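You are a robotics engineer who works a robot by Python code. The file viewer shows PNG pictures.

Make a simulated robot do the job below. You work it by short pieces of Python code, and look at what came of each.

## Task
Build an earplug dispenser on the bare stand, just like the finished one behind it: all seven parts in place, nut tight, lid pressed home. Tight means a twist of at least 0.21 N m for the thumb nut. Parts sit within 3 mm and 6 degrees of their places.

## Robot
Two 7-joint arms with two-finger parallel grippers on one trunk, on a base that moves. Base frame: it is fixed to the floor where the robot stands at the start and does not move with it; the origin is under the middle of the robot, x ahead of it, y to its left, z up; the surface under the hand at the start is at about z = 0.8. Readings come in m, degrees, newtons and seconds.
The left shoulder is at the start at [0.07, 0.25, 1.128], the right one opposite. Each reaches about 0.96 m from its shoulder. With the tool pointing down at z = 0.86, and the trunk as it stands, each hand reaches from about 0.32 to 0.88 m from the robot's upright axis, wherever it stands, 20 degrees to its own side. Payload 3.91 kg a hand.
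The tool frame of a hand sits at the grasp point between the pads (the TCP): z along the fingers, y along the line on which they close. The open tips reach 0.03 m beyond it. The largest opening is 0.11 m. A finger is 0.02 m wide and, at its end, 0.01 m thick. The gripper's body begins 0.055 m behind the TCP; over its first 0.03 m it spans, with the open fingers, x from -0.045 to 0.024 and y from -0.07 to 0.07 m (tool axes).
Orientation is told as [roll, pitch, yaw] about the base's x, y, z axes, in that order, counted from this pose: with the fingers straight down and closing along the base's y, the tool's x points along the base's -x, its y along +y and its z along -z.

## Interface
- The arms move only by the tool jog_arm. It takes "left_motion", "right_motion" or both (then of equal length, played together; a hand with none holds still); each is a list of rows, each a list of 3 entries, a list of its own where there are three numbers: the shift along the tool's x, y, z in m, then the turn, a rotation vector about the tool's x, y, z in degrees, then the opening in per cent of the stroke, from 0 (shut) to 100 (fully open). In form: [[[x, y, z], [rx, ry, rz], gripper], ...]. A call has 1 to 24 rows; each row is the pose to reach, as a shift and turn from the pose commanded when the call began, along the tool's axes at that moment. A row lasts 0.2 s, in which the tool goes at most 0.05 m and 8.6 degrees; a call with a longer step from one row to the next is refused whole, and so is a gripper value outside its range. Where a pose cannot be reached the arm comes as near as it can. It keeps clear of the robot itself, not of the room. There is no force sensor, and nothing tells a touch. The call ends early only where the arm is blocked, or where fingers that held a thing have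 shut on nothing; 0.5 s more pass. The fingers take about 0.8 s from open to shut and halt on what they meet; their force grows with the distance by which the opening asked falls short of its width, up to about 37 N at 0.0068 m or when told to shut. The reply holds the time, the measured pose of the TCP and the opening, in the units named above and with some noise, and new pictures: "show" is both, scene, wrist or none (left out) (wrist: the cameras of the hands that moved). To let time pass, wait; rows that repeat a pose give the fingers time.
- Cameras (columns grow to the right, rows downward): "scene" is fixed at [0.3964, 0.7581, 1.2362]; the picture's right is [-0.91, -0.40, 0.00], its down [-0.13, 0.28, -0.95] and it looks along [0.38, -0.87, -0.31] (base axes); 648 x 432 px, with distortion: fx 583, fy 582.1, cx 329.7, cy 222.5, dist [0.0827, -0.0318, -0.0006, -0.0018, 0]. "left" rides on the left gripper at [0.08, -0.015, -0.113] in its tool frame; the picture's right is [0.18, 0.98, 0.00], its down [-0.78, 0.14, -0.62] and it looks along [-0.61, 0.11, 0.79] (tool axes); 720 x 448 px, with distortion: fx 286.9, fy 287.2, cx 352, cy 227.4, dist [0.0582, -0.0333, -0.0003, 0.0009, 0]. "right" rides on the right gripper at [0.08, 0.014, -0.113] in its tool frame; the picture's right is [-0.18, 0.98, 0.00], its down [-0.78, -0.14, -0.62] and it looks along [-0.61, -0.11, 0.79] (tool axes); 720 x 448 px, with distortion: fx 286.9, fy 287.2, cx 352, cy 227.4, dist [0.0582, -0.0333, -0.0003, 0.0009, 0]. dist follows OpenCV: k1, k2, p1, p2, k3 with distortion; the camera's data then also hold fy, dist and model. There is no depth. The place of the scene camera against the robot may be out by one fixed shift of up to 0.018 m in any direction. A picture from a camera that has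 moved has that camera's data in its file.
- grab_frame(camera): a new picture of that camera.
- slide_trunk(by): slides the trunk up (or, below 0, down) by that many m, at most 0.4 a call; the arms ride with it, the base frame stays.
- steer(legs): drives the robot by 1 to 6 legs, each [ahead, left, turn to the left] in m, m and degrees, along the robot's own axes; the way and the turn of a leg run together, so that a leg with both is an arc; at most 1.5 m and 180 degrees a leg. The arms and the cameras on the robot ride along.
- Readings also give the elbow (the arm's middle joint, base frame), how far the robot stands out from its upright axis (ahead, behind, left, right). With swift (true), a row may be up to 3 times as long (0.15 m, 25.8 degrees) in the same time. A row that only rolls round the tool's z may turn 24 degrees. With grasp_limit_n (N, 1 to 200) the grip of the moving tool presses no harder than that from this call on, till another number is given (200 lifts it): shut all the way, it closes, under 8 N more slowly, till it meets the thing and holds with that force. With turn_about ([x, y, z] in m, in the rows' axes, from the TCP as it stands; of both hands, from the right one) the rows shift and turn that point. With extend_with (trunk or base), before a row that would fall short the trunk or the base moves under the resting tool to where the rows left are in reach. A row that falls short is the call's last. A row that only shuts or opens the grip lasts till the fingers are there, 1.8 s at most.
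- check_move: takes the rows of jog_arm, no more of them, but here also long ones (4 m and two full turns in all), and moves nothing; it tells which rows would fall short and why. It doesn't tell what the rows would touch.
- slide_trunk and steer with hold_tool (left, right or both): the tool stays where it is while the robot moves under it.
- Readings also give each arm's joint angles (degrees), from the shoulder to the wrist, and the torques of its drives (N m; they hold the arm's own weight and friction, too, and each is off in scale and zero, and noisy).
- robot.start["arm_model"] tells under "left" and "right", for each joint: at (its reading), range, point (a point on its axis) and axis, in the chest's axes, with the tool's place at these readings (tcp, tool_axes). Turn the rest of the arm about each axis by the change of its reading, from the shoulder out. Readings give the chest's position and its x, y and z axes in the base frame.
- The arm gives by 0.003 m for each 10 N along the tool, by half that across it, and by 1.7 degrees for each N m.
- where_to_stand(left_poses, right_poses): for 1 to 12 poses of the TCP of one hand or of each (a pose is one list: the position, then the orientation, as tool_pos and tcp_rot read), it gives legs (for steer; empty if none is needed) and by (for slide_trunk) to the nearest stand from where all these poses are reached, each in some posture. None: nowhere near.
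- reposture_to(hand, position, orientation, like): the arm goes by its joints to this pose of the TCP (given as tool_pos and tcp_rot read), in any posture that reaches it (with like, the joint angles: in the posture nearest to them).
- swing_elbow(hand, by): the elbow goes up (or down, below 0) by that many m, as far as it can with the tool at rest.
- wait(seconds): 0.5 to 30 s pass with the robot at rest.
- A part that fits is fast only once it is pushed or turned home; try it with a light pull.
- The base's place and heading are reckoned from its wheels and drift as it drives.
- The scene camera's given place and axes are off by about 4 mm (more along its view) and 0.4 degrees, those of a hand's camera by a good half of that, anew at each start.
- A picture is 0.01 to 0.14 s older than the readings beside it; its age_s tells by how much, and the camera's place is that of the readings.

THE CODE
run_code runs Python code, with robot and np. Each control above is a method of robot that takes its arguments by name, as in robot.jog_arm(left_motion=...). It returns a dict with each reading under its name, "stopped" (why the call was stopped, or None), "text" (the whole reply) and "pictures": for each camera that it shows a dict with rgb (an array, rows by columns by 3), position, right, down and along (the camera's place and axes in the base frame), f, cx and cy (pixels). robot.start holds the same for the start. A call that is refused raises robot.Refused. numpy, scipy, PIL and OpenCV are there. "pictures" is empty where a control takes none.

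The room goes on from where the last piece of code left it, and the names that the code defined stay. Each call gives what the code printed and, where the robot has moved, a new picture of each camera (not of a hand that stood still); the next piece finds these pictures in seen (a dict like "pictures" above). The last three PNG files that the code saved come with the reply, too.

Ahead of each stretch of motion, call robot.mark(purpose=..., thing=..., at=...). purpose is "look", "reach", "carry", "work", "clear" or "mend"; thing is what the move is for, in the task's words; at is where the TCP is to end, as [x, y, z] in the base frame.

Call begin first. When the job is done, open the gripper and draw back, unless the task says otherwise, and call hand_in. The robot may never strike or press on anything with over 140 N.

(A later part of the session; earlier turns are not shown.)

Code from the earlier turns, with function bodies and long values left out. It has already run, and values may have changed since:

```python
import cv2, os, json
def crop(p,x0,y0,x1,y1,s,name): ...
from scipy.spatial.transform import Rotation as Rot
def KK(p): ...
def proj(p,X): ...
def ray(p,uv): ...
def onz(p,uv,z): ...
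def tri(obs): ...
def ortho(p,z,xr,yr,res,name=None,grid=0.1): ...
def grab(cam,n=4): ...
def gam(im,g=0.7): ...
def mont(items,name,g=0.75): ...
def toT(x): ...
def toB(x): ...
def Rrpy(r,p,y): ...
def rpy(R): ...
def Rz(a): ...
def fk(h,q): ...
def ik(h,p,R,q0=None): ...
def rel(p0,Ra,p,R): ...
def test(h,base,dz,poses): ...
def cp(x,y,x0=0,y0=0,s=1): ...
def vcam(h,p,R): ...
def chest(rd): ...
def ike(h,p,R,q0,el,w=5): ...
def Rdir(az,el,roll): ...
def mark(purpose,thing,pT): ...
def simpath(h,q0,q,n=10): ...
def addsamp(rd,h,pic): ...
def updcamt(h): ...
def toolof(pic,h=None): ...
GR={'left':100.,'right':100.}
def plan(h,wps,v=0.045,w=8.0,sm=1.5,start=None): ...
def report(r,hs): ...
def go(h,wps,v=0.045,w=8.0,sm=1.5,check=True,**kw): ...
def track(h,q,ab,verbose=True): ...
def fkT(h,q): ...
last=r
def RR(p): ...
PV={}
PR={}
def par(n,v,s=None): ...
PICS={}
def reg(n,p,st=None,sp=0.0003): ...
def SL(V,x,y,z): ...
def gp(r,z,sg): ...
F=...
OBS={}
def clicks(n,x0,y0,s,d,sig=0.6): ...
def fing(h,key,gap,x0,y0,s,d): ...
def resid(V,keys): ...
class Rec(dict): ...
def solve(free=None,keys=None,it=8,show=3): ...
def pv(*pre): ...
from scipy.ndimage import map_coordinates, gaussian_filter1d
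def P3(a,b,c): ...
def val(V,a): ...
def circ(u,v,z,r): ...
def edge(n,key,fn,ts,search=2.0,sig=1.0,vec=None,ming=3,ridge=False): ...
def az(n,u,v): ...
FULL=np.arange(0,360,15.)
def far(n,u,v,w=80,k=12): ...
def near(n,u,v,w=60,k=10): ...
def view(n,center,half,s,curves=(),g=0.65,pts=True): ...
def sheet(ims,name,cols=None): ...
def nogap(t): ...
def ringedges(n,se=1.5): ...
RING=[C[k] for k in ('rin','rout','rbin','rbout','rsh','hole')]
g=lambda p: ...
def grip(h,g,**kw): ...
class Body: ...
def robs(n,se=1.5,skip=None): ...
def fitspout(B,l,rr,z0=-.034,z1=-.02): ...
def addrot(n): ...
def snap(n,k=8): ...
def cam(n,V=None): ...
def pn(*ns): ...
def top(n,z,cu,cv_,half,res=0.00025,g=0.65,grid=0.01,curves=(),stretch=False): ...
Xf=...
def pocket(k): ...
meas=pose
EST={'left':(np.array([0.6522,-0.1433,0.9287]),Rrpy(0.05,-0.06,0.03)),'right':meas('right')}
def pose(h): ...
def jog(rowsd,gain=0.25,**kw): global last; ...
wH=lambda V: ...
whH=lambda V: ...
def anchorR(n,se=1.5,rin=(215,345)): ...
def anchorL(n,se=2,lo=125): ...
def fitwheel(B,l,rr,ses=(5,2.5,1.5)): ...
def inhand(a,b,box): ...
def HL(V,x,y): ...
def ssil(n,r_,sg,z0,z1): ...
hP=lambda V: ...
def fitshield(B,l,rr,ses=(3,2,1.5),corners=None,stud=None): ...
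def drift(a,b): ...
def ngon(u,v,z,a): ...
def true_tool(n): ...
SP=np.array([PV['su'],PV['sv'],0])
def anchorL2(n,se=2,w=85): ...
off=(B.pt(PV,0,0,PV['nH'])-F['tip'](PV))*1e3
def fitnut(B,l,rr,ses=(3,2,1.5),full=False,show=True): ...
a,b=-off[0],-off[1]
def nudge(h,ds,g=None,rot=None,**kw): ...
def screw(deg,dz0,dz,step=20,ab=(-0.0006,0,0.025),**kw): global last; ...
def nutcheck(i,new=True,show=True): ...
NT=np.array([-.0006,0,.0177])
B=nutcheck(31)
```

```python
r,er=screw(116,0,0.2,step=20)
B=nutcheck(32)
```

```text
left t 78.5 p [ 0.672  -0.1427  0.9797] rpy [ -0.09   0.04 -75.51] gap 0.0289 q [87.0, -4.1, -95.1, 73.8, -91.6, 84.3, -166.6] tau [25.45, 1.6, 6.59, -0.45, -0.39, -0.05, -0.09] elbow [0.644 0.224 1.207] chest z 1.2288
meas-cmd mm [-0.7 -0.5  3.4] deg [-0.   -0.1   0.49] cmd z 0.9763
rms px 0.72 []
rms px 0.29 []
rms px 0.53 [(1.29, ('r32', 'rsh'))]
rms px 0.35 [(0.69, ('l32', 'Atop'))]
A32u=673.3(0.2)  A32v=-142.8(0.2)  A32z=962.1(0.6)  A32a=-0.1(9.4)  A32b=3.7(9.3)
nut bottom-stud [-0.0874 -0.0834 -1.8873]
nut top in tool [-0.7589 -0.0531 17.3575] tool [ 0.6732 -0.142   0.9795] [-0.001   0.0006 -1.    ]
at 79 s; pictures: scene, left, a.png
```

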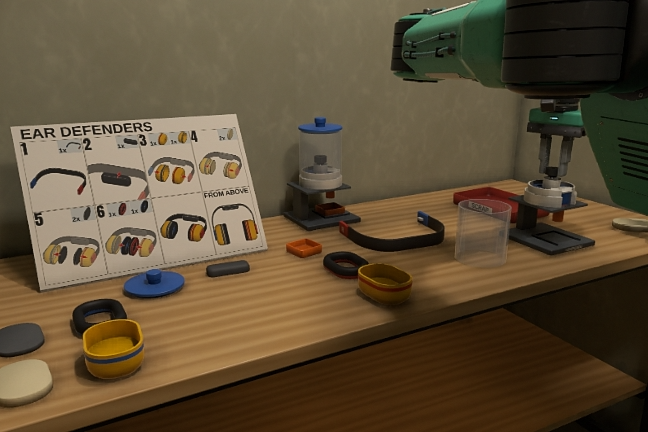

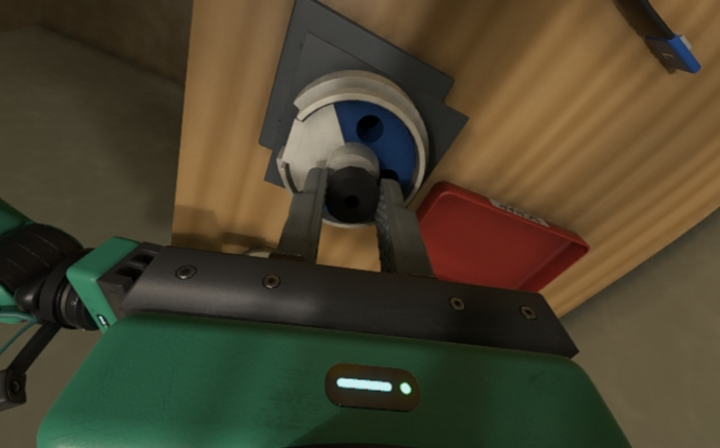

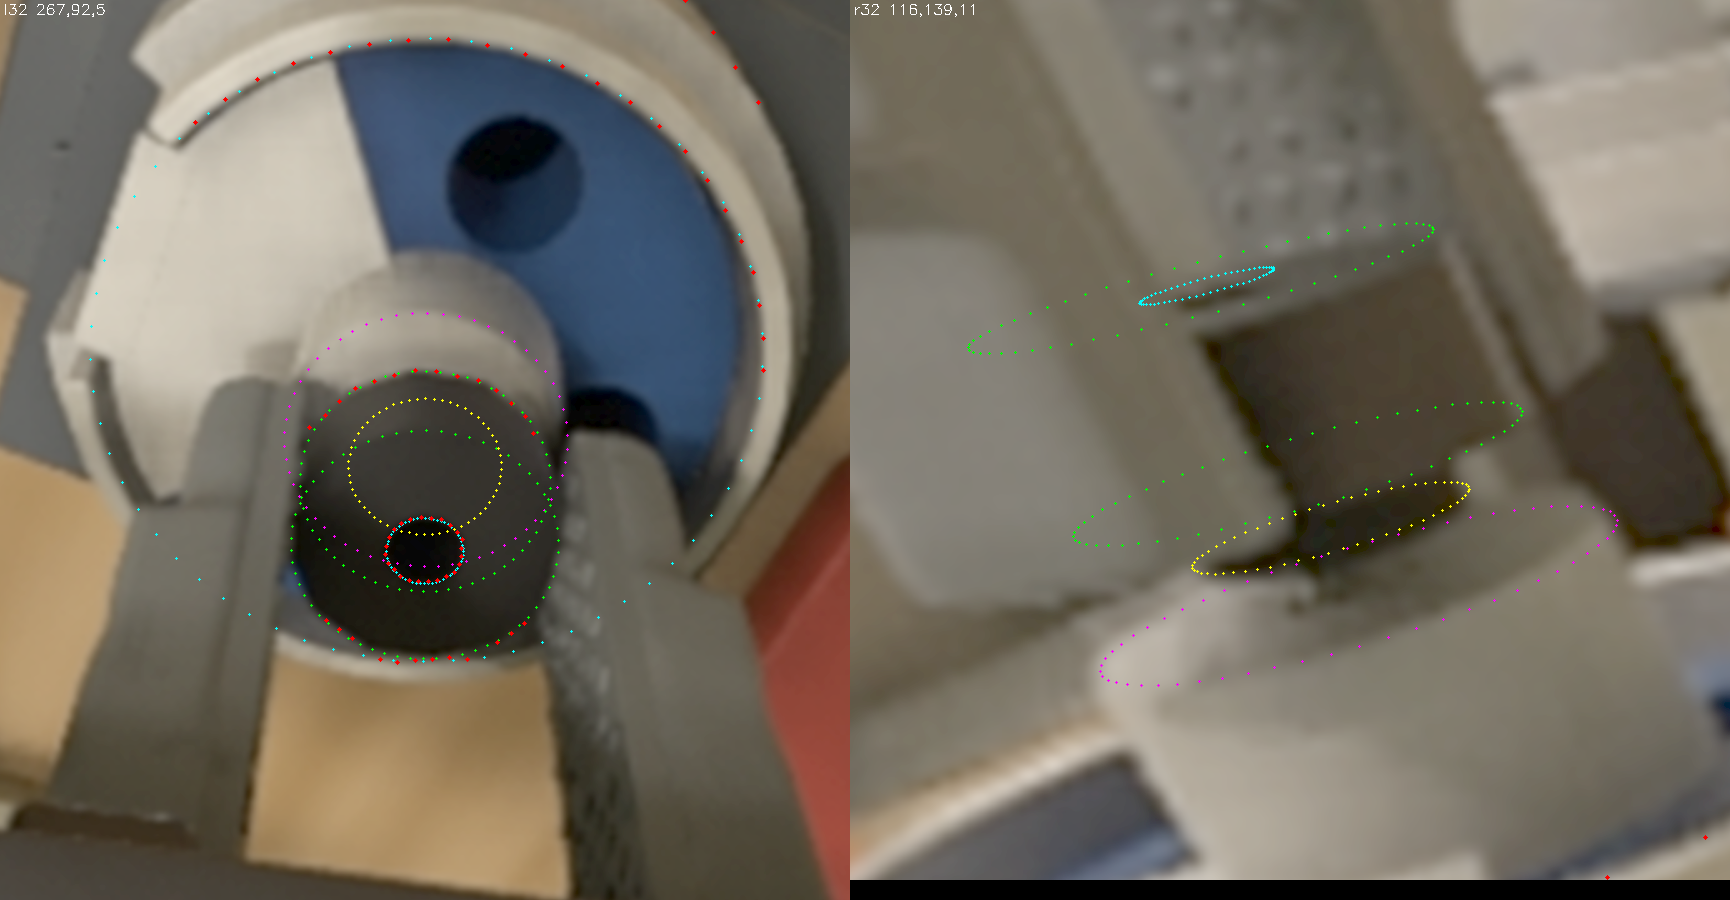

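```python
def side(n,cu,cv_,z0,z1,half,res=0.0001,off=0.0,g=.5,lines=()):
    c=cam(n); d=np.array([cu,cv_])-c['position'][:2]; d/=np.linalg.norm(d); e=np.array([d[1],-d[0]])
    xs=np.arange(-half,half,res); zs=np.arange(z1,z0,-res); X,Z=np.meshgrid(xs,zs)
    uv=proj(c,np.stack([cu+e[0]*X-d[0]*off,cv_+e[1]*X-d[1]*off,Z],-1)).astype(np.float32)
    im=gam(cv2.remap(c['rgb'],uv[...,0],uv[...,1],cv2.INTER_LANCZOS4),g).copy()
    for z in np.arange(np.ceil(z0/.005)*.005,z1,.005):
        y=int(round((z1-z)/res)); im[y:y+1,::12]=(0,255,0); cv2.putText(im,'%d'%round(z*1e3),(0,y-2),0,0.35,(0,255,0))
    im[::12,len(xs)//2]=(0,255,0); cv2.putText(im,n,(40,14),0,0.5,(255,255,255)); return im
def zedge(n,r_,z0,z1,angs,cu=None,cv_=None):
    c=cam(n); zs=np.arange(z0,z1,0.00005); pr=[]
    cu=PV['su'] if cu is None else cu; cv_=PV['sv'] if cv_ is None else cv_
    for a in np.radians(angs):
        uv=proj(c,np.stack([cu+r_*np.cos(a)+0*zs,cv_+r_*np.sin(a)+0*zs,zs],-1)); pr.append(map_coordinates(c['rgb'].mean(2),[uv[:,1],uv[:,0]],order=3))
    g=gaussian_filter1d(np.mean(pr,0),5,order=1); return round(zs[np.argmax(abs(g))]*1e3,2)
for n in ('r28','r29','r31','r32'): print(n,zedge(n,.0145,*((.965,.973) if n=='r28' else (.957,.965)),np.arange(240,275,5)))
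sheet([side(n,PV['su'],PV['sv'],.925,.975,.022) for n in ('r27','r29','r31','r32')],'a.png')
sheet([side(n,Xf[0],Xf[1],.88,1.06,.06,0.00025,g=.8) for n in ('r8','s3','r6')],'b.png')
```

```text
r28 971.55
r29 962.2
r31 961.6
r32 964.35
at 79 s; pictures: a.png, b.png
```

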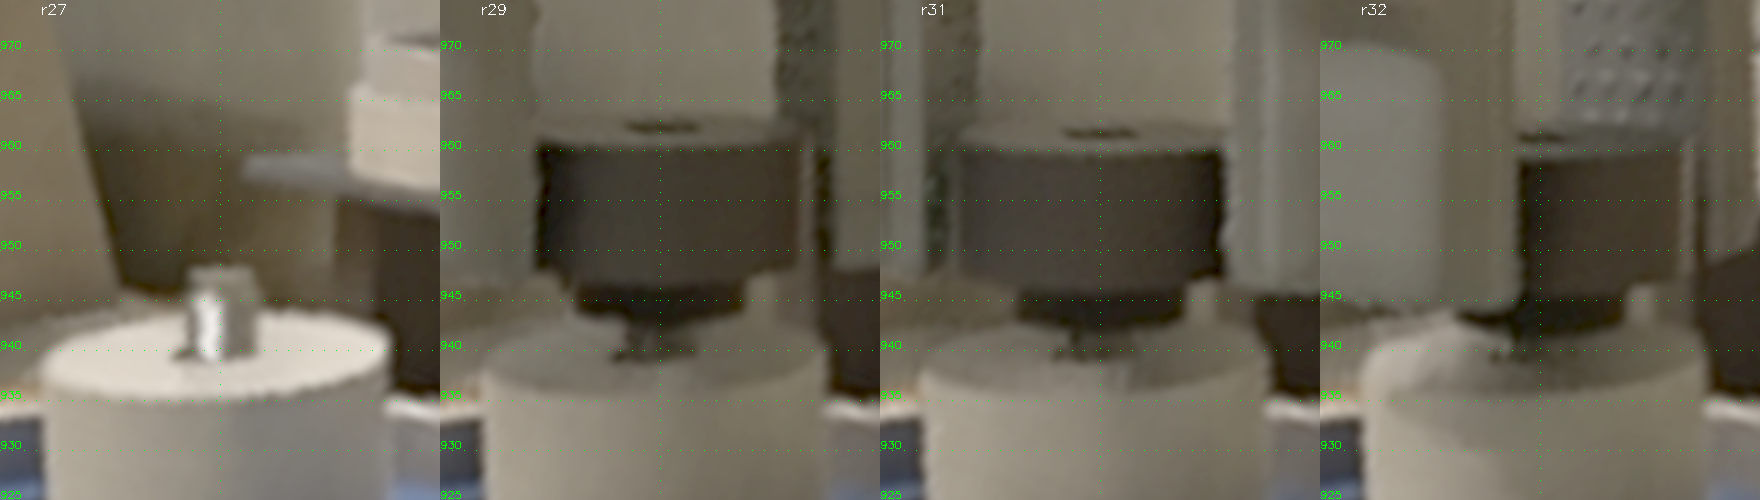

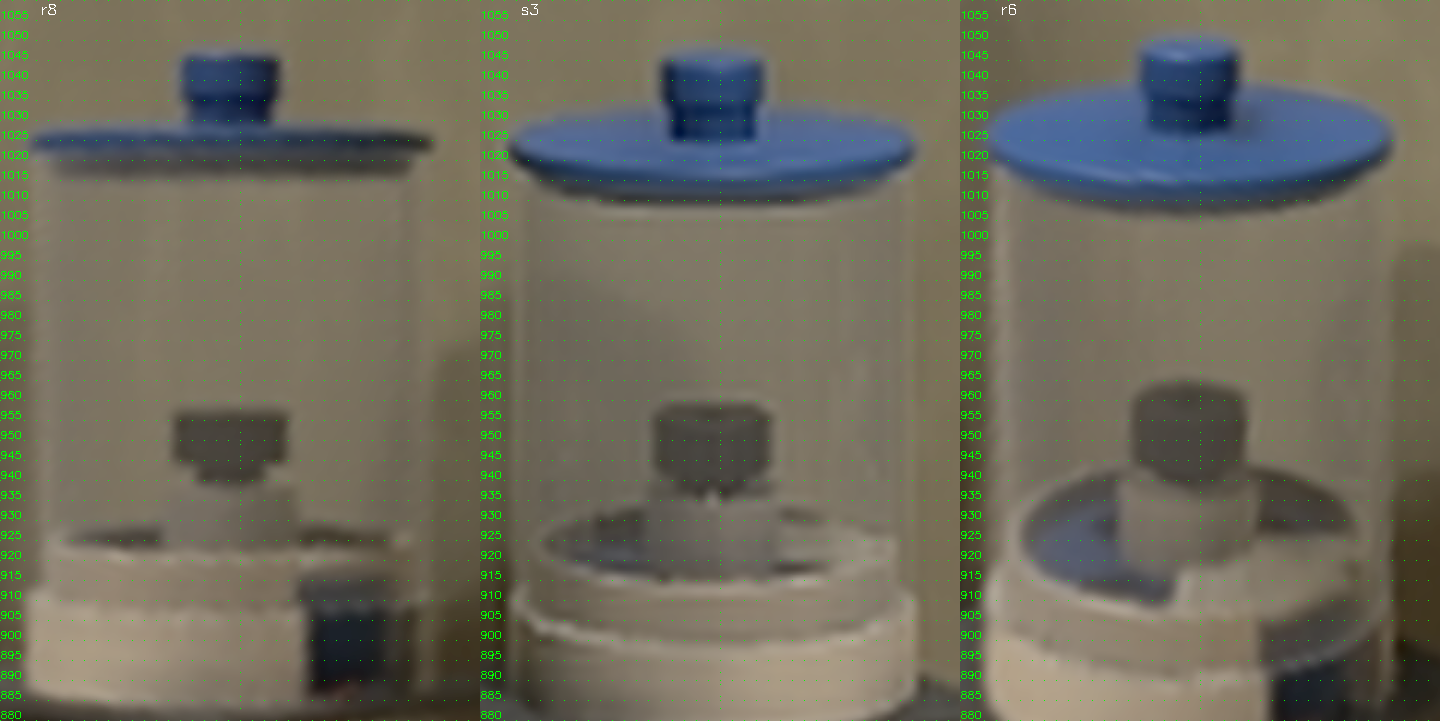

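```python
def rewind(deg,up,ab=(-0.0006,0,0.025)):
    global last
    n=int(np.ceil(deg/23.8)); rows=[]
    if up>0.5: rows.append([[0,0,-up*1e-3],[0,0,0],0])
    rows.append([[0,0,-up*1e-3],[0,0,0],36])
    for i in range(1,n+1): rows.append([[0,0,-up*1e-3],[0,0,-deg*i/n],36])
    rows.append([[0,0,-up*1e-3],[0,0,-deg],0])
    r=robot.jog_arm(left_motion=rows,turn_about=list(ab)); last=r; report(r,['left']); GR['left']=0
    p,R=EST['left']; ab=np.array(ab); Q=Rz(-deg); p=p+R@(ab+np.array(rows[-1][0])-Q@ab); R=R@Q
    pm,Rm=meas('left'); er=Rot.from_matrix(Rm@R.T).as_rotvec(degrees=True); print('meas-cmd mm',((pm-p)*1e3).round(1),'deg',er.round(2))
    EST['left']=(pm,Rm) if (r['stopped'] or 'now the measured' in r['text']) else (p,R)
    return r
def nutz(i,angs=np.arange(245,280,5)):
    n=f'r{i}'; snap(n,6)
    for se in (3,1.5): anchorR(n,se); solve(it=3,free=pn(n),show=0)
    z=zedge(n,.0145,.955,.9625,angs); print('nut top',z); return z
r=rewind(330,2.8)
z=nutz(33)
assert 0.027<r['left_finger_gap']<0.0305 and z>960 and not r['stopped']
r,er=screw(330,0,1.3,step=22)
z=nutz(34,np.arange(255,290,5))
sheet([side(n,PV['su'],PV['sv'],.925,.975,.022) for n in ('r29','r33','r32','r34')],'a.png')
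```

```text
left t 82.8 p [ 0.6732 -0.1443  0.9786] rpy [  -0.28    0.05 -105.73] gap 0.0275 q [83.2, -4.0, -90.1, 73.7, -96.5, 88.5, 162.8] tau [27.55, 0.77, 8.81, 0.07, -0.13, 0.14, -0.19] elbow [0.646 0.232 1.184] chest z 1.229
meas-cmd mm [ 0.3 -2.1 -0.5] deg [0.11 0.07 0.27]
rms px 0.27 []
rms px 0.37 []
nut top 961.15
left t 86.3 p [ 0.6714 -0.1421  0.9775] rpy [ -0.09   0.24 -76.28] gap 0.027 q [87.1, -4.2, -95.5, 73.8, -91.4, 84.3, -167.2] tau [27.11, -0.21, 9.27, -0.27, 0.02, -0.34, -0.19] elbow [0.646 0.226 1.208] chest z 1.229
meas-cmd mm [-1.2  0.1 -0.3] deg [ 0.19 -0.04 -0.27] cmd z 0.9778
rms px 0.35 []
rms px 0.34 []
nut top 962.1
at 86 s; pictures: scene, a.png
```

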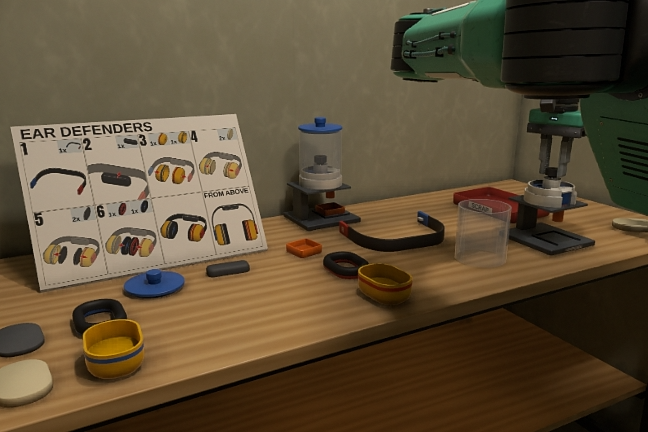

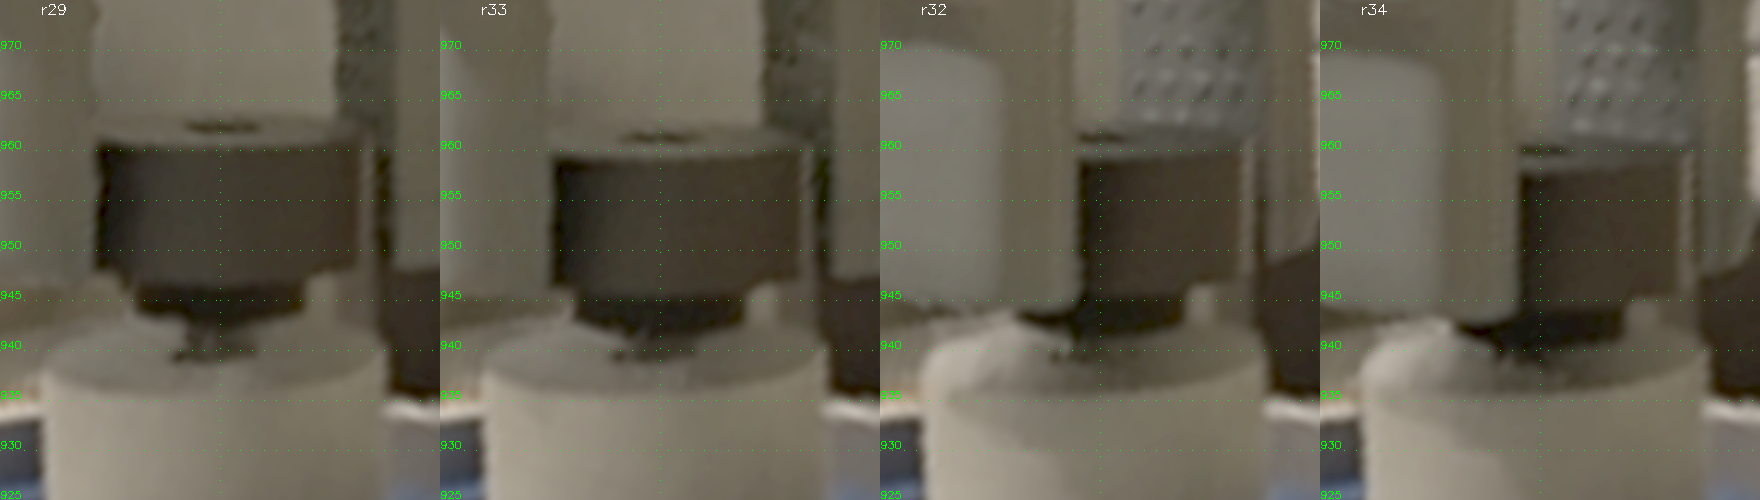

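```python
def nutz(i,angs=np.arange(245,280,5),zr=(.9555,.9605)):
    n=f'r{i}'; snap(n,6)
    for se in (3,1.5): anchorR(n,se); solve(it=3,free=pn(n),show=0)
    z=zedge(n,.0145,*zr,angs); print('nut top',z); return z
r=rewind(330,0)
z=nutz(35)
assert 0.026<r['left_finger_gap']<0.0305 and z>959.3 and not r['stopped']
r,er=screw(330,0,1.15,step=22)
z=nutz(36,np.arange(245,275,5),(.9555,.9597)); snap('l36')
sheet([side(n,PV['su'],PV['sv'],.925,.975,.022) for n in ('r33','r35','r34','r36')],'a.png')
```

```text
left t 90.4 p [ 0.6719 -0.1421  0.9776] rpy [  -0.29   -0.08 -105.76] gap 0.0282 q [83.1, -3.9, -90.2, 73.8, -96.6, 88.2, 162.9] tau [26.84, 0.77, 8.99, 1.09, 0.15, 0.24, -0.17] elbow [0.642 0.23  1.183] chest z 1.2293
meas-cmd mm [-1.1  0.1 -0.2] deg [-0.02  0.11  0.24]
rms px 0.34 []
rms px 0.25 []
nut top 960.0
left t 93.8 p [ 0.6718 -0.1422  0.9766] rpy [ -0.16  -0.05 -75.92] gap 0.0281 q [87.1, -4.0, -95.7, 74.1, -91.5, 83.8, -166.8] tau [26.91, 1.04, 8.61, 0.82, 0.34, 0.53, -0.21] elbow [0.645 0.226 1.207] chest z 1.2293
meas-cmd mm [-0.9  0.  -0. ] deg [-0.1  -0.05  0.09] cmd z 0.9766
rms px 0.32 []
rms px 0.31 []
nut top 958.85
at 94 s; pictures: scene, a.png
```

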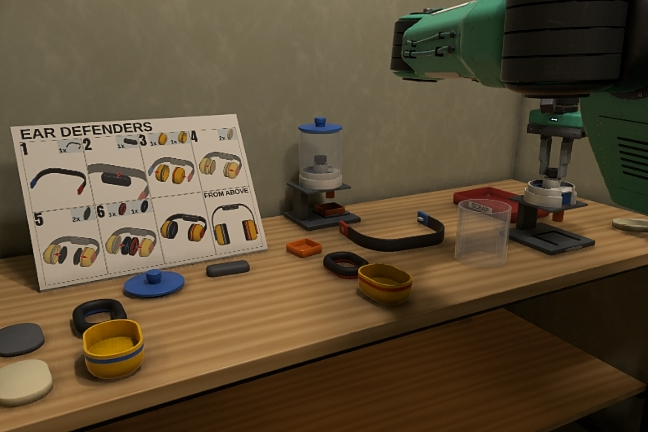

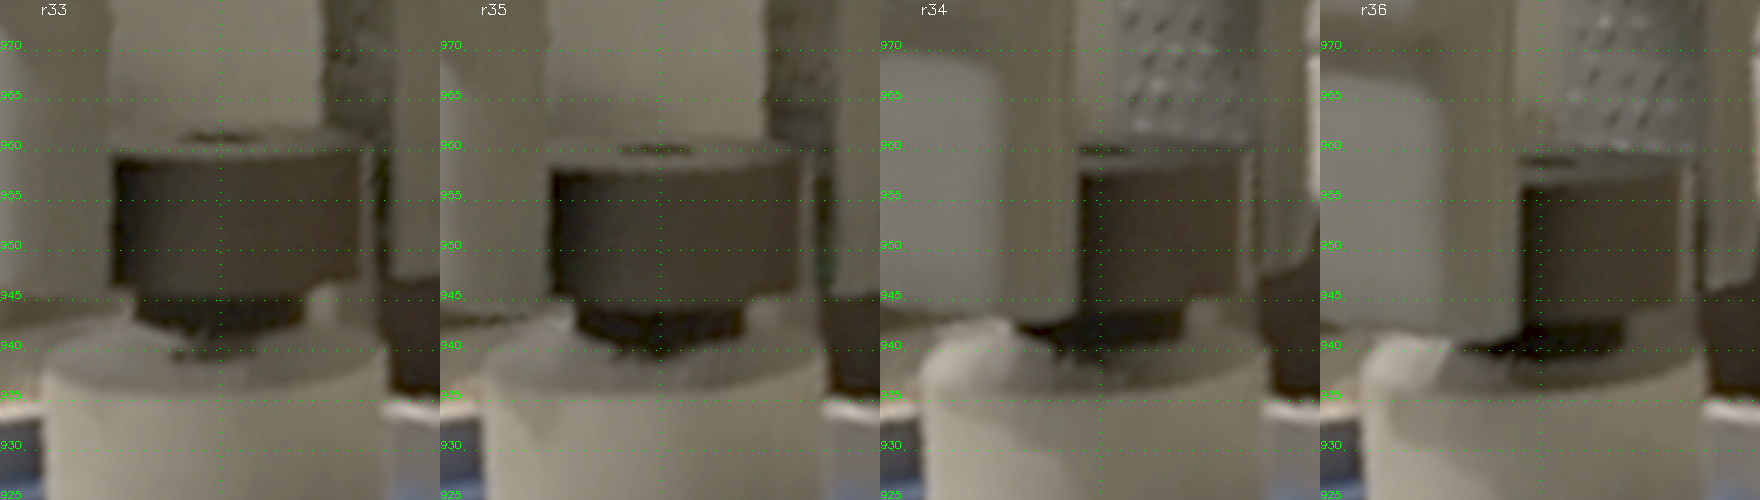

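```python
r=rewind(330,0)
z=nutz(37)
assert 0.026<r['left_finger_gap']<0.0305 and z>958.3 and not r['stopped']
def standyaw(n):
    # stand's turn seen in the side camera, from the ring's gap edges against the fixed background
    return inhand('r35',n,(100,222,165,280))[1]-inhand('r35',n,(325,178,382,240))[1]
tot=0
for k,st in enumerate((230,34,33,33)):
    r,er=screw(st,0,1.25*st/360,step=22 if st>50 else 17); tot+=st
    z=nutz(38+k,np.arange(215,255,5)); sy=standyaw(f'r{38+k}'); print('turned',tot,'tau7',r['left_joint torques'][6],'stand px',sy)
    if r['left_joint torques'][6]<-0.33 or er[2]>0.9 or r['stopped'] or abs(sy[0])>2: break
sheet([side(n,PV['su'],PV['sv'],.925,.975,.022) for n in ('r37','r38',f'r{38+k}')],'a.png')
```

```text
left t 98.0 p [ 0.6719 -0.1419  0.9768] rpy [  -0.31   -0.08 -105.95] gap 0.0289 q [82.7, -3.9, -89.8, 73.8, -97.1, 88.6, 162.6] tau [27.73, -0.45, 8.41, -0.42, -0.39, -0.09, -0.14] elbow [0.641 0.228 1.181] chest z 1.2292
meas-cmd mm [-1.   0.3  0.2] deg [-0.01  0.13  0.05]
rms px 0.36 []
rms px 0.24 []
nut top 958.9
left t 100.7 p [ 0.6717 -0.1431  0.9758] rpy [-0.17  0.01 24.12] gap 0.0289 q [86.2, -4.0, -94.6, 74.1, -92.6, 84.5, -66.7] tau [26.45, 0.78, 9.15, 0.3, 0.4, 0.38, -0.12] elbow [0.644 0.227 1.201] chest z 1.2292
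meas-cmd mm [-0.5 -0.1 -0. ] deg [-0.18 -0.25  0.12] cmd z 0.9759
rms px 0.40 []
rms px 0.30 []
nut top 957.95
turned 230 tau7 -0.12 stand px [-0.1361  0.0275]
left t 101.6 p [ 0.672  -0.1432  0.9761] rpy [ -0.17  -0.05 -10.19] gap 0.0289 q [86.4, -4.0, -95.0, 73.9, -92.2, 84.3, -101.1] tau [26.38, 1.46, 9.16, -0.05, -0.13, 0.19, -0.19] elbow [0.644 0.227 1.203] chest z 1.2292
meas-cmd mm [-0.2 -0.6  0.4] deg [-0.19 -0.21 -0.19] cmd z 0.9757
rms px 0.35 []
rms px 0.26 []
nut top 958.2
turned 264 tau7 -0.19 stand px [ 0.2226 -0.2685]
left t 102.4 p [ 0.6721 -0.1422  0.9757] rpy [ -0.15   0.17 -43.16] gap 0.0289 q [86.7, -4.0, -95.3, 74.1, -91.8, 84.1, -134.0] tau [27.92, 1.01, 8.99, 0.61, 0.2, 0.71, -0.17] elbow [0.646 0.229 1.206] chest z 1.2292
meas-cmd mm [-0.3  0.1  0.1] deg [-0.01  0.04 -0.16] cmd z 0.9756
rms px 0.30 []
rms px 0.26 []
nut top 960.05
turned 297 tau7 -0.17 stand px [-0.411 -0.378]
left t 103.1 p [ 0.6717 -0.1425  0.9759] rpy [ -0.03   0.02 -76.01] gap 0.0289 q [86.9, -4.1, -95.6, 73.9, -91.6, 83.9, -166.9] tau [26.35, -0.42, 9.25, 0.92, 0.45, 0.49, -0.12] elbow [0.644 0.228 1.205] chest z 1.2292
meas-cmd mm [-0.9 -0.3  0.4] deg [-0.01 -0.16 -0.01] cmd z 0.9755
rms px 0.42 []
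rms px 0.33 []
nut top 957.55
turned 330 tau7 -0.12 stand px [-0.4278 -0.425 ]
at 103 s; pictures: scene, a.png
```

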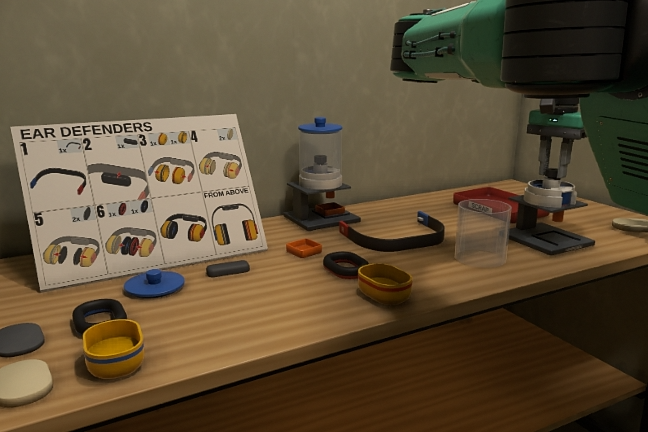

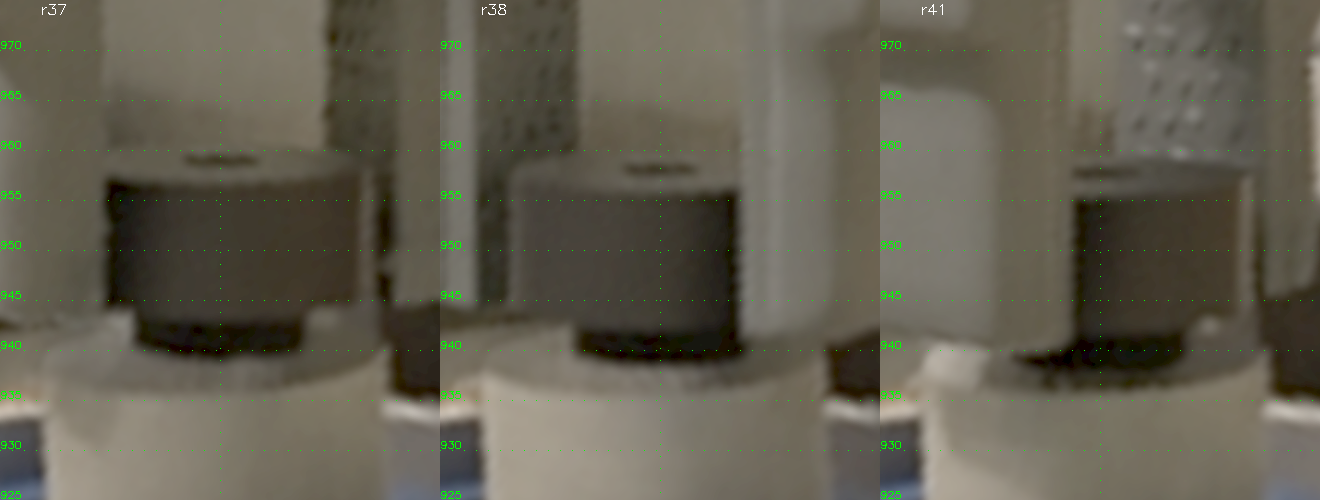

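```python
r=rewind(270,0)
assert 0.026<r['left_finger_gap']<0.0305 and not r['stopped']
tot=0; idx=42
for k in range(10):
    st=24
    r,er=screw(st,0,1.25*st/360,step=12); tot+=st
    snap(f'r{idx}',4); snap(f'l{idx}',4); sy=standyaw(f'r{idx}'); idx+=1; print('turned',tot,'tau7',r['left_joint torques'][6],'stand px',sy)
    if r['left_joint torques'][6]<-0.29 or er[2]>0.9 or r['stopped'] or abs(sy[0])>1.5: break
n=f'r{idx-1}'
for se in (3,1.5): anchorR(n,se); solve(it=3,free=pn(n),show=0)
sheet([side(n,PV['su'],PV['sv'],.925,.975,.022),top(f'l{idx-1}',.89,PV['su'],PV['sv'],.09,.0003,grid=0,curves=[np.array([F[k](PV) for k in ('dFL','dFR','dBL','dBR')])])],'a.png')
```

```text
left t 106.9 p [ 0.6727 -0.142   0.9762] rpy [  -0.26   -0.12 -166.04] gap 0.0289 q [84.0, -4.0, -91.7, 73.6, -95.4, 87.1, 102.6] tau [28.01, -0.43, 9.67, -1.21, -0.13, 0.03, -0.17] elbow [0.642 0.228 1.185] chest z 1.2288
meas-cmd mm [-0.7  0.7  0.7] deg [ 0.2  -0.01 -0.04]
left t 107.7 p [ 0.6733 -0.1437  0.975 ] rpy [ -0.12  -0.11 169.84] gap 0.0289 q [84.4, -4.2, -92.3, 73.4, -94.8, 86.7, 78.7] tau [28.49, -1.32, 9.35, 0.17, -0.21, -0.33, -0.17] elbow [0.642 0.228 1.187] chest z 1.2282
meas-cmd mm [-0.1 -0.8 -0.4] deg [ 0.12 -0.1  -0.16] cmd z 0.9754
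turned 24 tau7 -0.17 stand px [ 0.128  -0.7142]
left t 108.5 p [ 0.6714 -0.1424  0.9749] rpy [ -0.2   -0.14 145.99] gap 0.0289 q [84.8, -4.2, -92.8, 73.4, -94.4, 86.3, 54.7] tau [27.49, -0.75, 9.06, -0.13, -0.14, -0.38, -0.22] elbow [0.642 0.226 1.192] chest z 1.2282
meas-cmd mm [-1.9  0.7 -0.4] deg [ 0.22 -0.18 -0.01] cmd z 0.9753
turned 48 tau7 -0.22 stand px [-0.0705 -0.6069]
left t 109.3 p [ 0.673  -0.1436  0.9755] rpy [ -0.13  -0.21 122.1 ] gap 0.0289 q [85.1, -4.2, -93.3, 73.5, -93.9, 85.9, 31.0] tau [28.75, -0.93, 8.86, -1.0, -0.12, -0.27, -0.25] elbow [0.638 0.226 1.193] chest z 1.2282
meas-cmd mm [-0.1 -0.3  0.2] deg [ 0.23 -0.19  0.1 ] cmd z 0.9753
turned 72 tau7 -0.25 stand px [-0.0936 -0.7401]
left t 110.1 p [ 0.6733 -0.1425  0.9762] rpy [-0.13 -0.24 98.1 ] gap 0.0289 q [85.4, -4.2, -93.7, 73.6, -93.6, 85.5, 7.0] tau [28.41, 0.58, 9.07, -0.49, -0.06, -0.59, -0.17] elbow [0.643 0.229 1.195] chest z 1.2282
meas-cmd mm [0.4 0.9 1. ] deg [ 0.24 -0.28  0.1 ] cmd z 0.9752
turned 96 tau7 -0.17 stand px [-0.0275 -1.1306]
left t 110.9 p [ 0.6723 -0.1426  0.9746] rpy [-0.14 -0.06 74.19] gap 0.0289 q [85.7, -4.2, -94.1, 73.7, -93.3, 85.1, -16.8] tau [28.55, 0.2, 9.99, -0.38, 0.1, -0.48, -0.19] elbow [0.646 0.227 1.196] chest z 1.2283
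meas-cmd mm [-0.4  0.7 -0.4] deg [-0.   -0.34  0.19] cmd z 0.9751
turned 120 tau7 -0.19 stand px [ 0.1122 -1.193 ]
left t 111.6 p [ 0.6725 -0.1427  0.9748] rpy [ 0.07 -0.26 50.53] gap 0.0288 q [86.0, -4.3, -94.5, 73.7, -92.9, 85.0, -40.3] tau [26.87, -0.26, 9.1, 1.22, 0.16, 0.08, -0.34] elbow [0.641 0.228 1.202] chest z 1.2282
meas-cmd mm [ 0.1  0.5 -0.2] deg [ 0.23 -0.31  0.53] cmd z 0.975
turned 144 tau7 -0.34 stand px [-0.2135 -1.158 ]
rms px 0.25 []
rms px 0.26 []
at 112 s; pictures: scene, left, a.png
```

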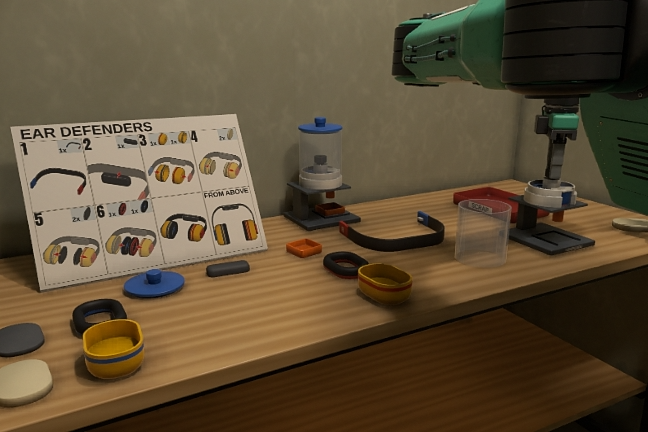

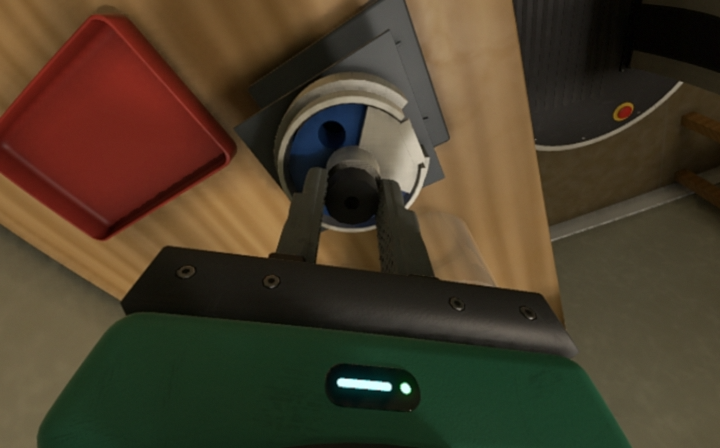

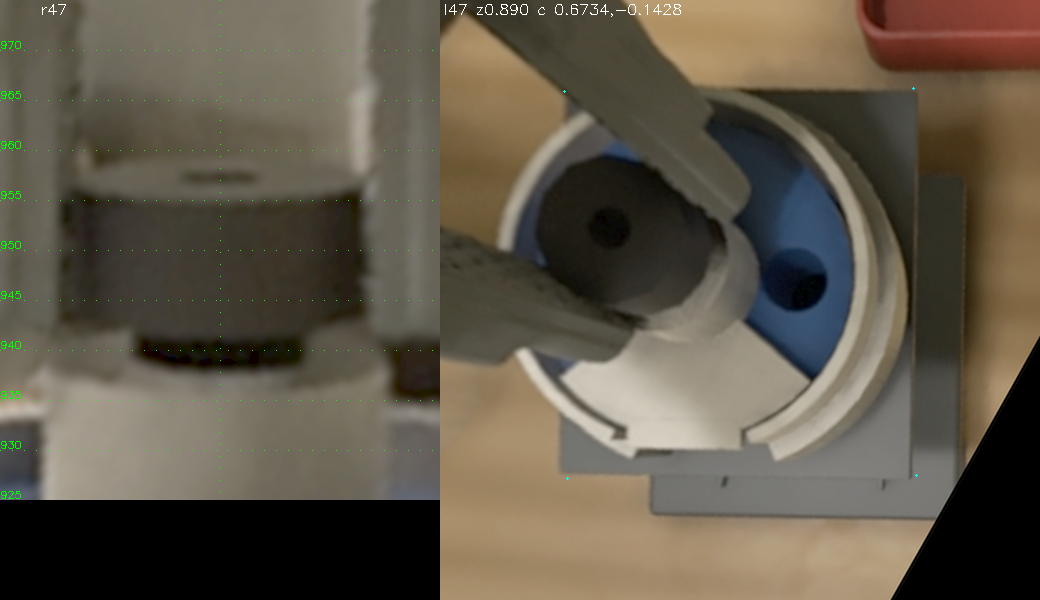

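```python
def standpose(n,sides='FRB',a0=None):
    pre='S'+n; par(pre+'u',PV['su'],.003); par(pre+'v',PV['sv'],.003); par(pre+'a',PV['sa'] if a0 is None else a0,.3)
    def L(V,x,y,z):
        c,s=np.cos(V[pre+'a']),np.sin(V[pre+'a']); x,y,z=np.broadcast_arrays(x,y,z); return np.stack([V[pre+'u']+c*x-s*y,V[pre+'v']+s*x+c*y,z],-1)
    E={'bF':(lambda V,t:L(V,V['bxf'],t,V['zb']),np.linspace(-.05,.055,12)),'bR':(lambda V,t:L(V,t,-V['bw'],V['zb']),np.linspace(-.04,.06,12))}
    for se in (6,3,1.5):
        for k,(f,t) in E.items(): edge(n,'S'+k,f,t,se)
        ks=[k for k in OBS if k[0]==n and k[1][0]=='S']; solve(it=3,free=[pre+k for k in 'uva'],keys=ks,show=0)
    for k in ks: del OBS[k]
    print('stand yaw deg %.2f'%np.degrees(PV[pre+'a']),'shift mm',round((PV[pre+'u']-PV['su'])*1e3,1),round((PV[pre+'v']-PV['sv'])*1e3,1)); return PV[pre+'a']
a46=standpose('l46'); a47=standpose('l47',a0=-.015)
snap('s47'); print(inhand('s3','s47',(535,238,600,258)),inhand('s3','s47',(505,222,530,245)))
```

```text
rms px 2.64 []
rms px 0.36 []
rms px 0.33 []
stand yaw deg -1.12 shift mm -2.3 -0.8
rms px 1.04 []
rms px 0.49 []
rms px 0.48 []
stand yaw deg -1.34 shift mm -1.2 -0.2
(0.965332156073397, array([-0.3453,  0.1539], dtype=float32)) (0.943438749733515, array([0.1491, 0.1929], dtype=float32))
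at 112 s; pictures: none, as the robot has not moved
```

```python
r,er=screw(10,7.0,0.0,step=4)
snap('r48',4); snap('l48',6); snap('s48',6)
a48=standpose('l48',a0=a47); print(inhand('s47','s48',(535,238,600,258)),inhand('l47','l48',(335,190,372,218)))
```

```text
left t 112.6 p [ 0.6719 -0.1428  0.9727] rpy [-0.09  0.24 40.34] gap 0.0286 q [85.8, -4.3, -94.6, 73.4, -92.7, 84.5, -50.8] tau [21.69, -0.15, 4.06, -0.24, -0.22, -0.19, -0.22] elbow [0.645 0.226 1.201] chest z 1.2283
meas-cmd mm [-0.4  0.3  4.7] deg [-0.25 -0.07  0.34] cmd z 0.968
rms px 0.79 []
rms px 0.95 []
rms px 0.37 []
stand yaw deg -0.93 shift mm -1.4 -0.5
(0.9998753168811808, array([-0.0067,  0.0179], dtype=float32)) (0.8904388337675477, array([-0.2039,  2.6946], dtype=float32))
at 113 s; pictures: scene, left
```

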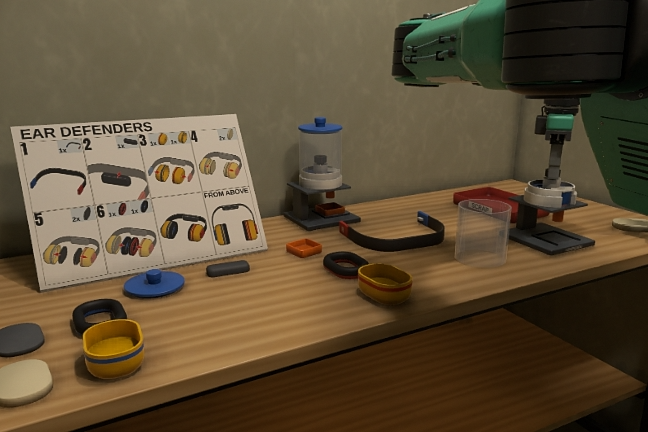

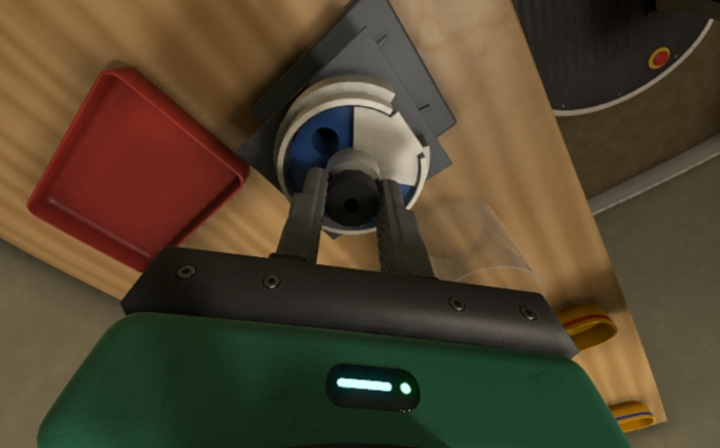

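```python
def nutang(n,zt=None):
    c=dict(cam('Tleft')); c['rgb']=PICS[n]['rgb']; PICS['Ttmp']=dict(PICS['Tleft']); PICS['Ttmp']['rgb']=c['rgb']; PICS['Ttmp'].pop('spl',None)
    return view('Ttmp',(352,198),36,7,g=.4,pts=False)
a31=standpose('l31',a0=.005)
r,er=screw(12,0,0.0,step=6,grasp_limit_n=200)
snap('r49',4); snap('l49',6); snap('s49',6)
a49=standpose('l49',a0=a48); print(inhand('s47','s49',(535,238,600,258)),inhand('l48','l49',(335,190,372,218)))
sheet([nutang(n) for n in ('l42','l47','l49')],'a.png')
```

```text
rms px 0.84 []
rms px 0.31 []
rms px 0.32 []
stand yaw deg -0.54 shift mm -1.6 -1.4
left t 113.5 p [ 0.6715 -0.144   0.9713] rpy [ 0.07  0.26 28.62] gap 0.027 q [85.9, -4.2, -94.8, 73.6, -92.5, 84.3, -62.6] tau [23.19, 0.21, 6.51, -1.01, -0.22, 0.01, -0.37] elbow [0.641 0.226 1.2  ] chest z 1.2294
meas-cmd mm [-0.7 -1.   3.3] deg [-0.08  0.08  0.62] cmd z 0.968
rms px 1.06 []
rms px 0.28 []
rms px 0.29 []
stand yaw deg 0.16 shift mm -1.6 -1.5
(0.9998100556558328, array([0.0111, 0.0049], dtype=float32)) (0.9331370115204747, array([0.6588, 1.5768], dtype=float32))
at 113 s; pictures: scene, left, a.png
```

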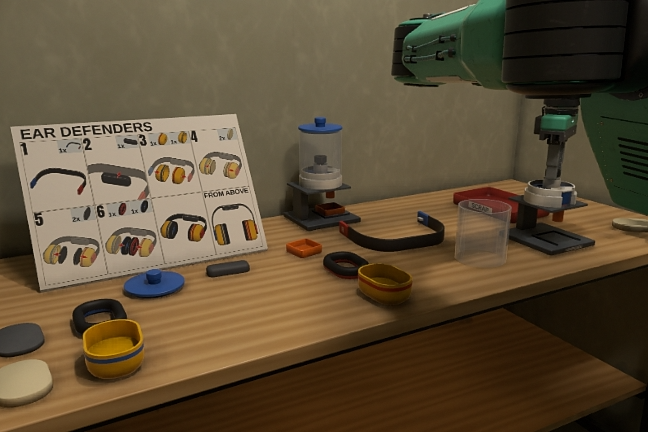

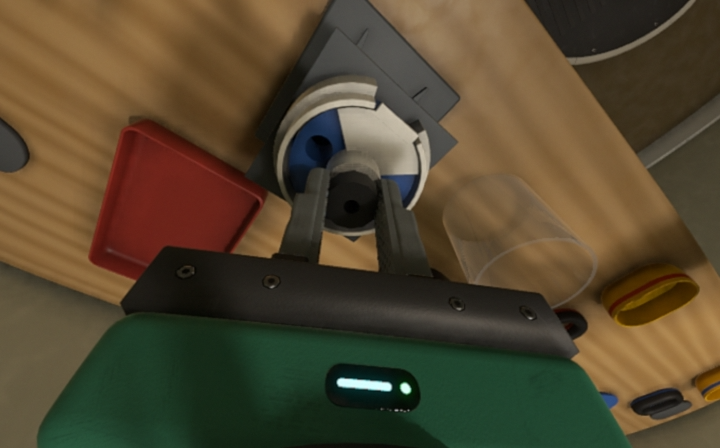

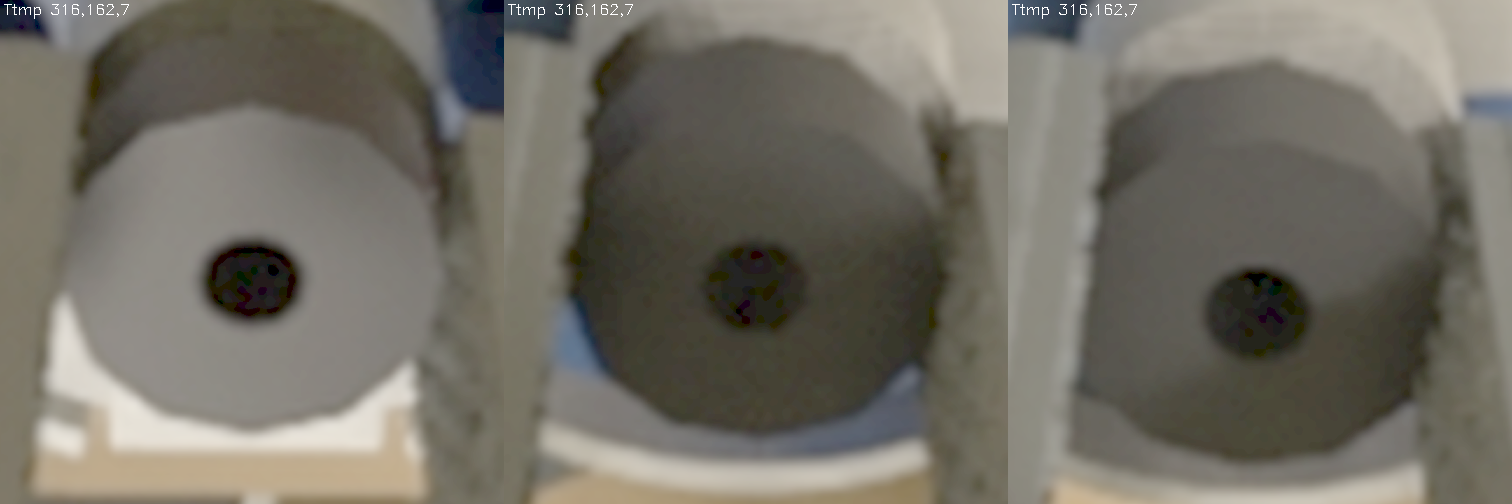

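```python
r,er=screw(10,0,-1.0,step=5)
snap('r50',6); snap('l50',8); snap('s50',6)
print(inhand('s47','s50',(535,238,600,258)),inhand('l49','l50',(335,190,372,218)))
for se in (3,1.5): anchorR('r50',se); solve(it=3,free=pn('r50'),show=2)
sheet([nutang(n) for n in ('l48','l49','l50')],'a.png')
DK=[np.array([F[k](PV) for k in ('dFL','dFR','dBL','dBR','bFR','bFL')])]
sheet([side('r50',PV['su'],PV['sv'],.925,.975,.022)]+[top(n,.89,PV['su'],PV['sv'],.09,.0003,grid=0,curves=DK) for n in ('l31','l50')],'b.png')
```

```text
left t 114.3 p [ 0.6715 -0.1422  0.9731] rpy [-0.    0.18 19.07] gap 0.0269 q [86.0, -4.3, -94.9, 73.5, -92.4, 84.3, -72.0] tau [24.48, -1.03, 6.51, 0.24, -0.17, 0.09, -0.65] elbow [0.646 0.227 1.198] chest z 1.2294
meas-cmd mm [-0.7  0.8  4.1] deg [-0.08 -0.02  1.08] cmd z 0.969
(0.9991923554128894, array([ 0.0184, -0.0249], dtype=float32)) (0.9488224989472355, array([ 0.4784, -0.1493], dtype=float32))
rms px 0.31 [(0.52, ('r50', 'rsh')), (0.34, ('r50', 'rbout'))]
rms px 0.30 [(0.39, ('r50', 'rsh')), (0.39, ('r50', 'gR2'))]
at 114 s; pictures: scene, left, a.png, b.png
```

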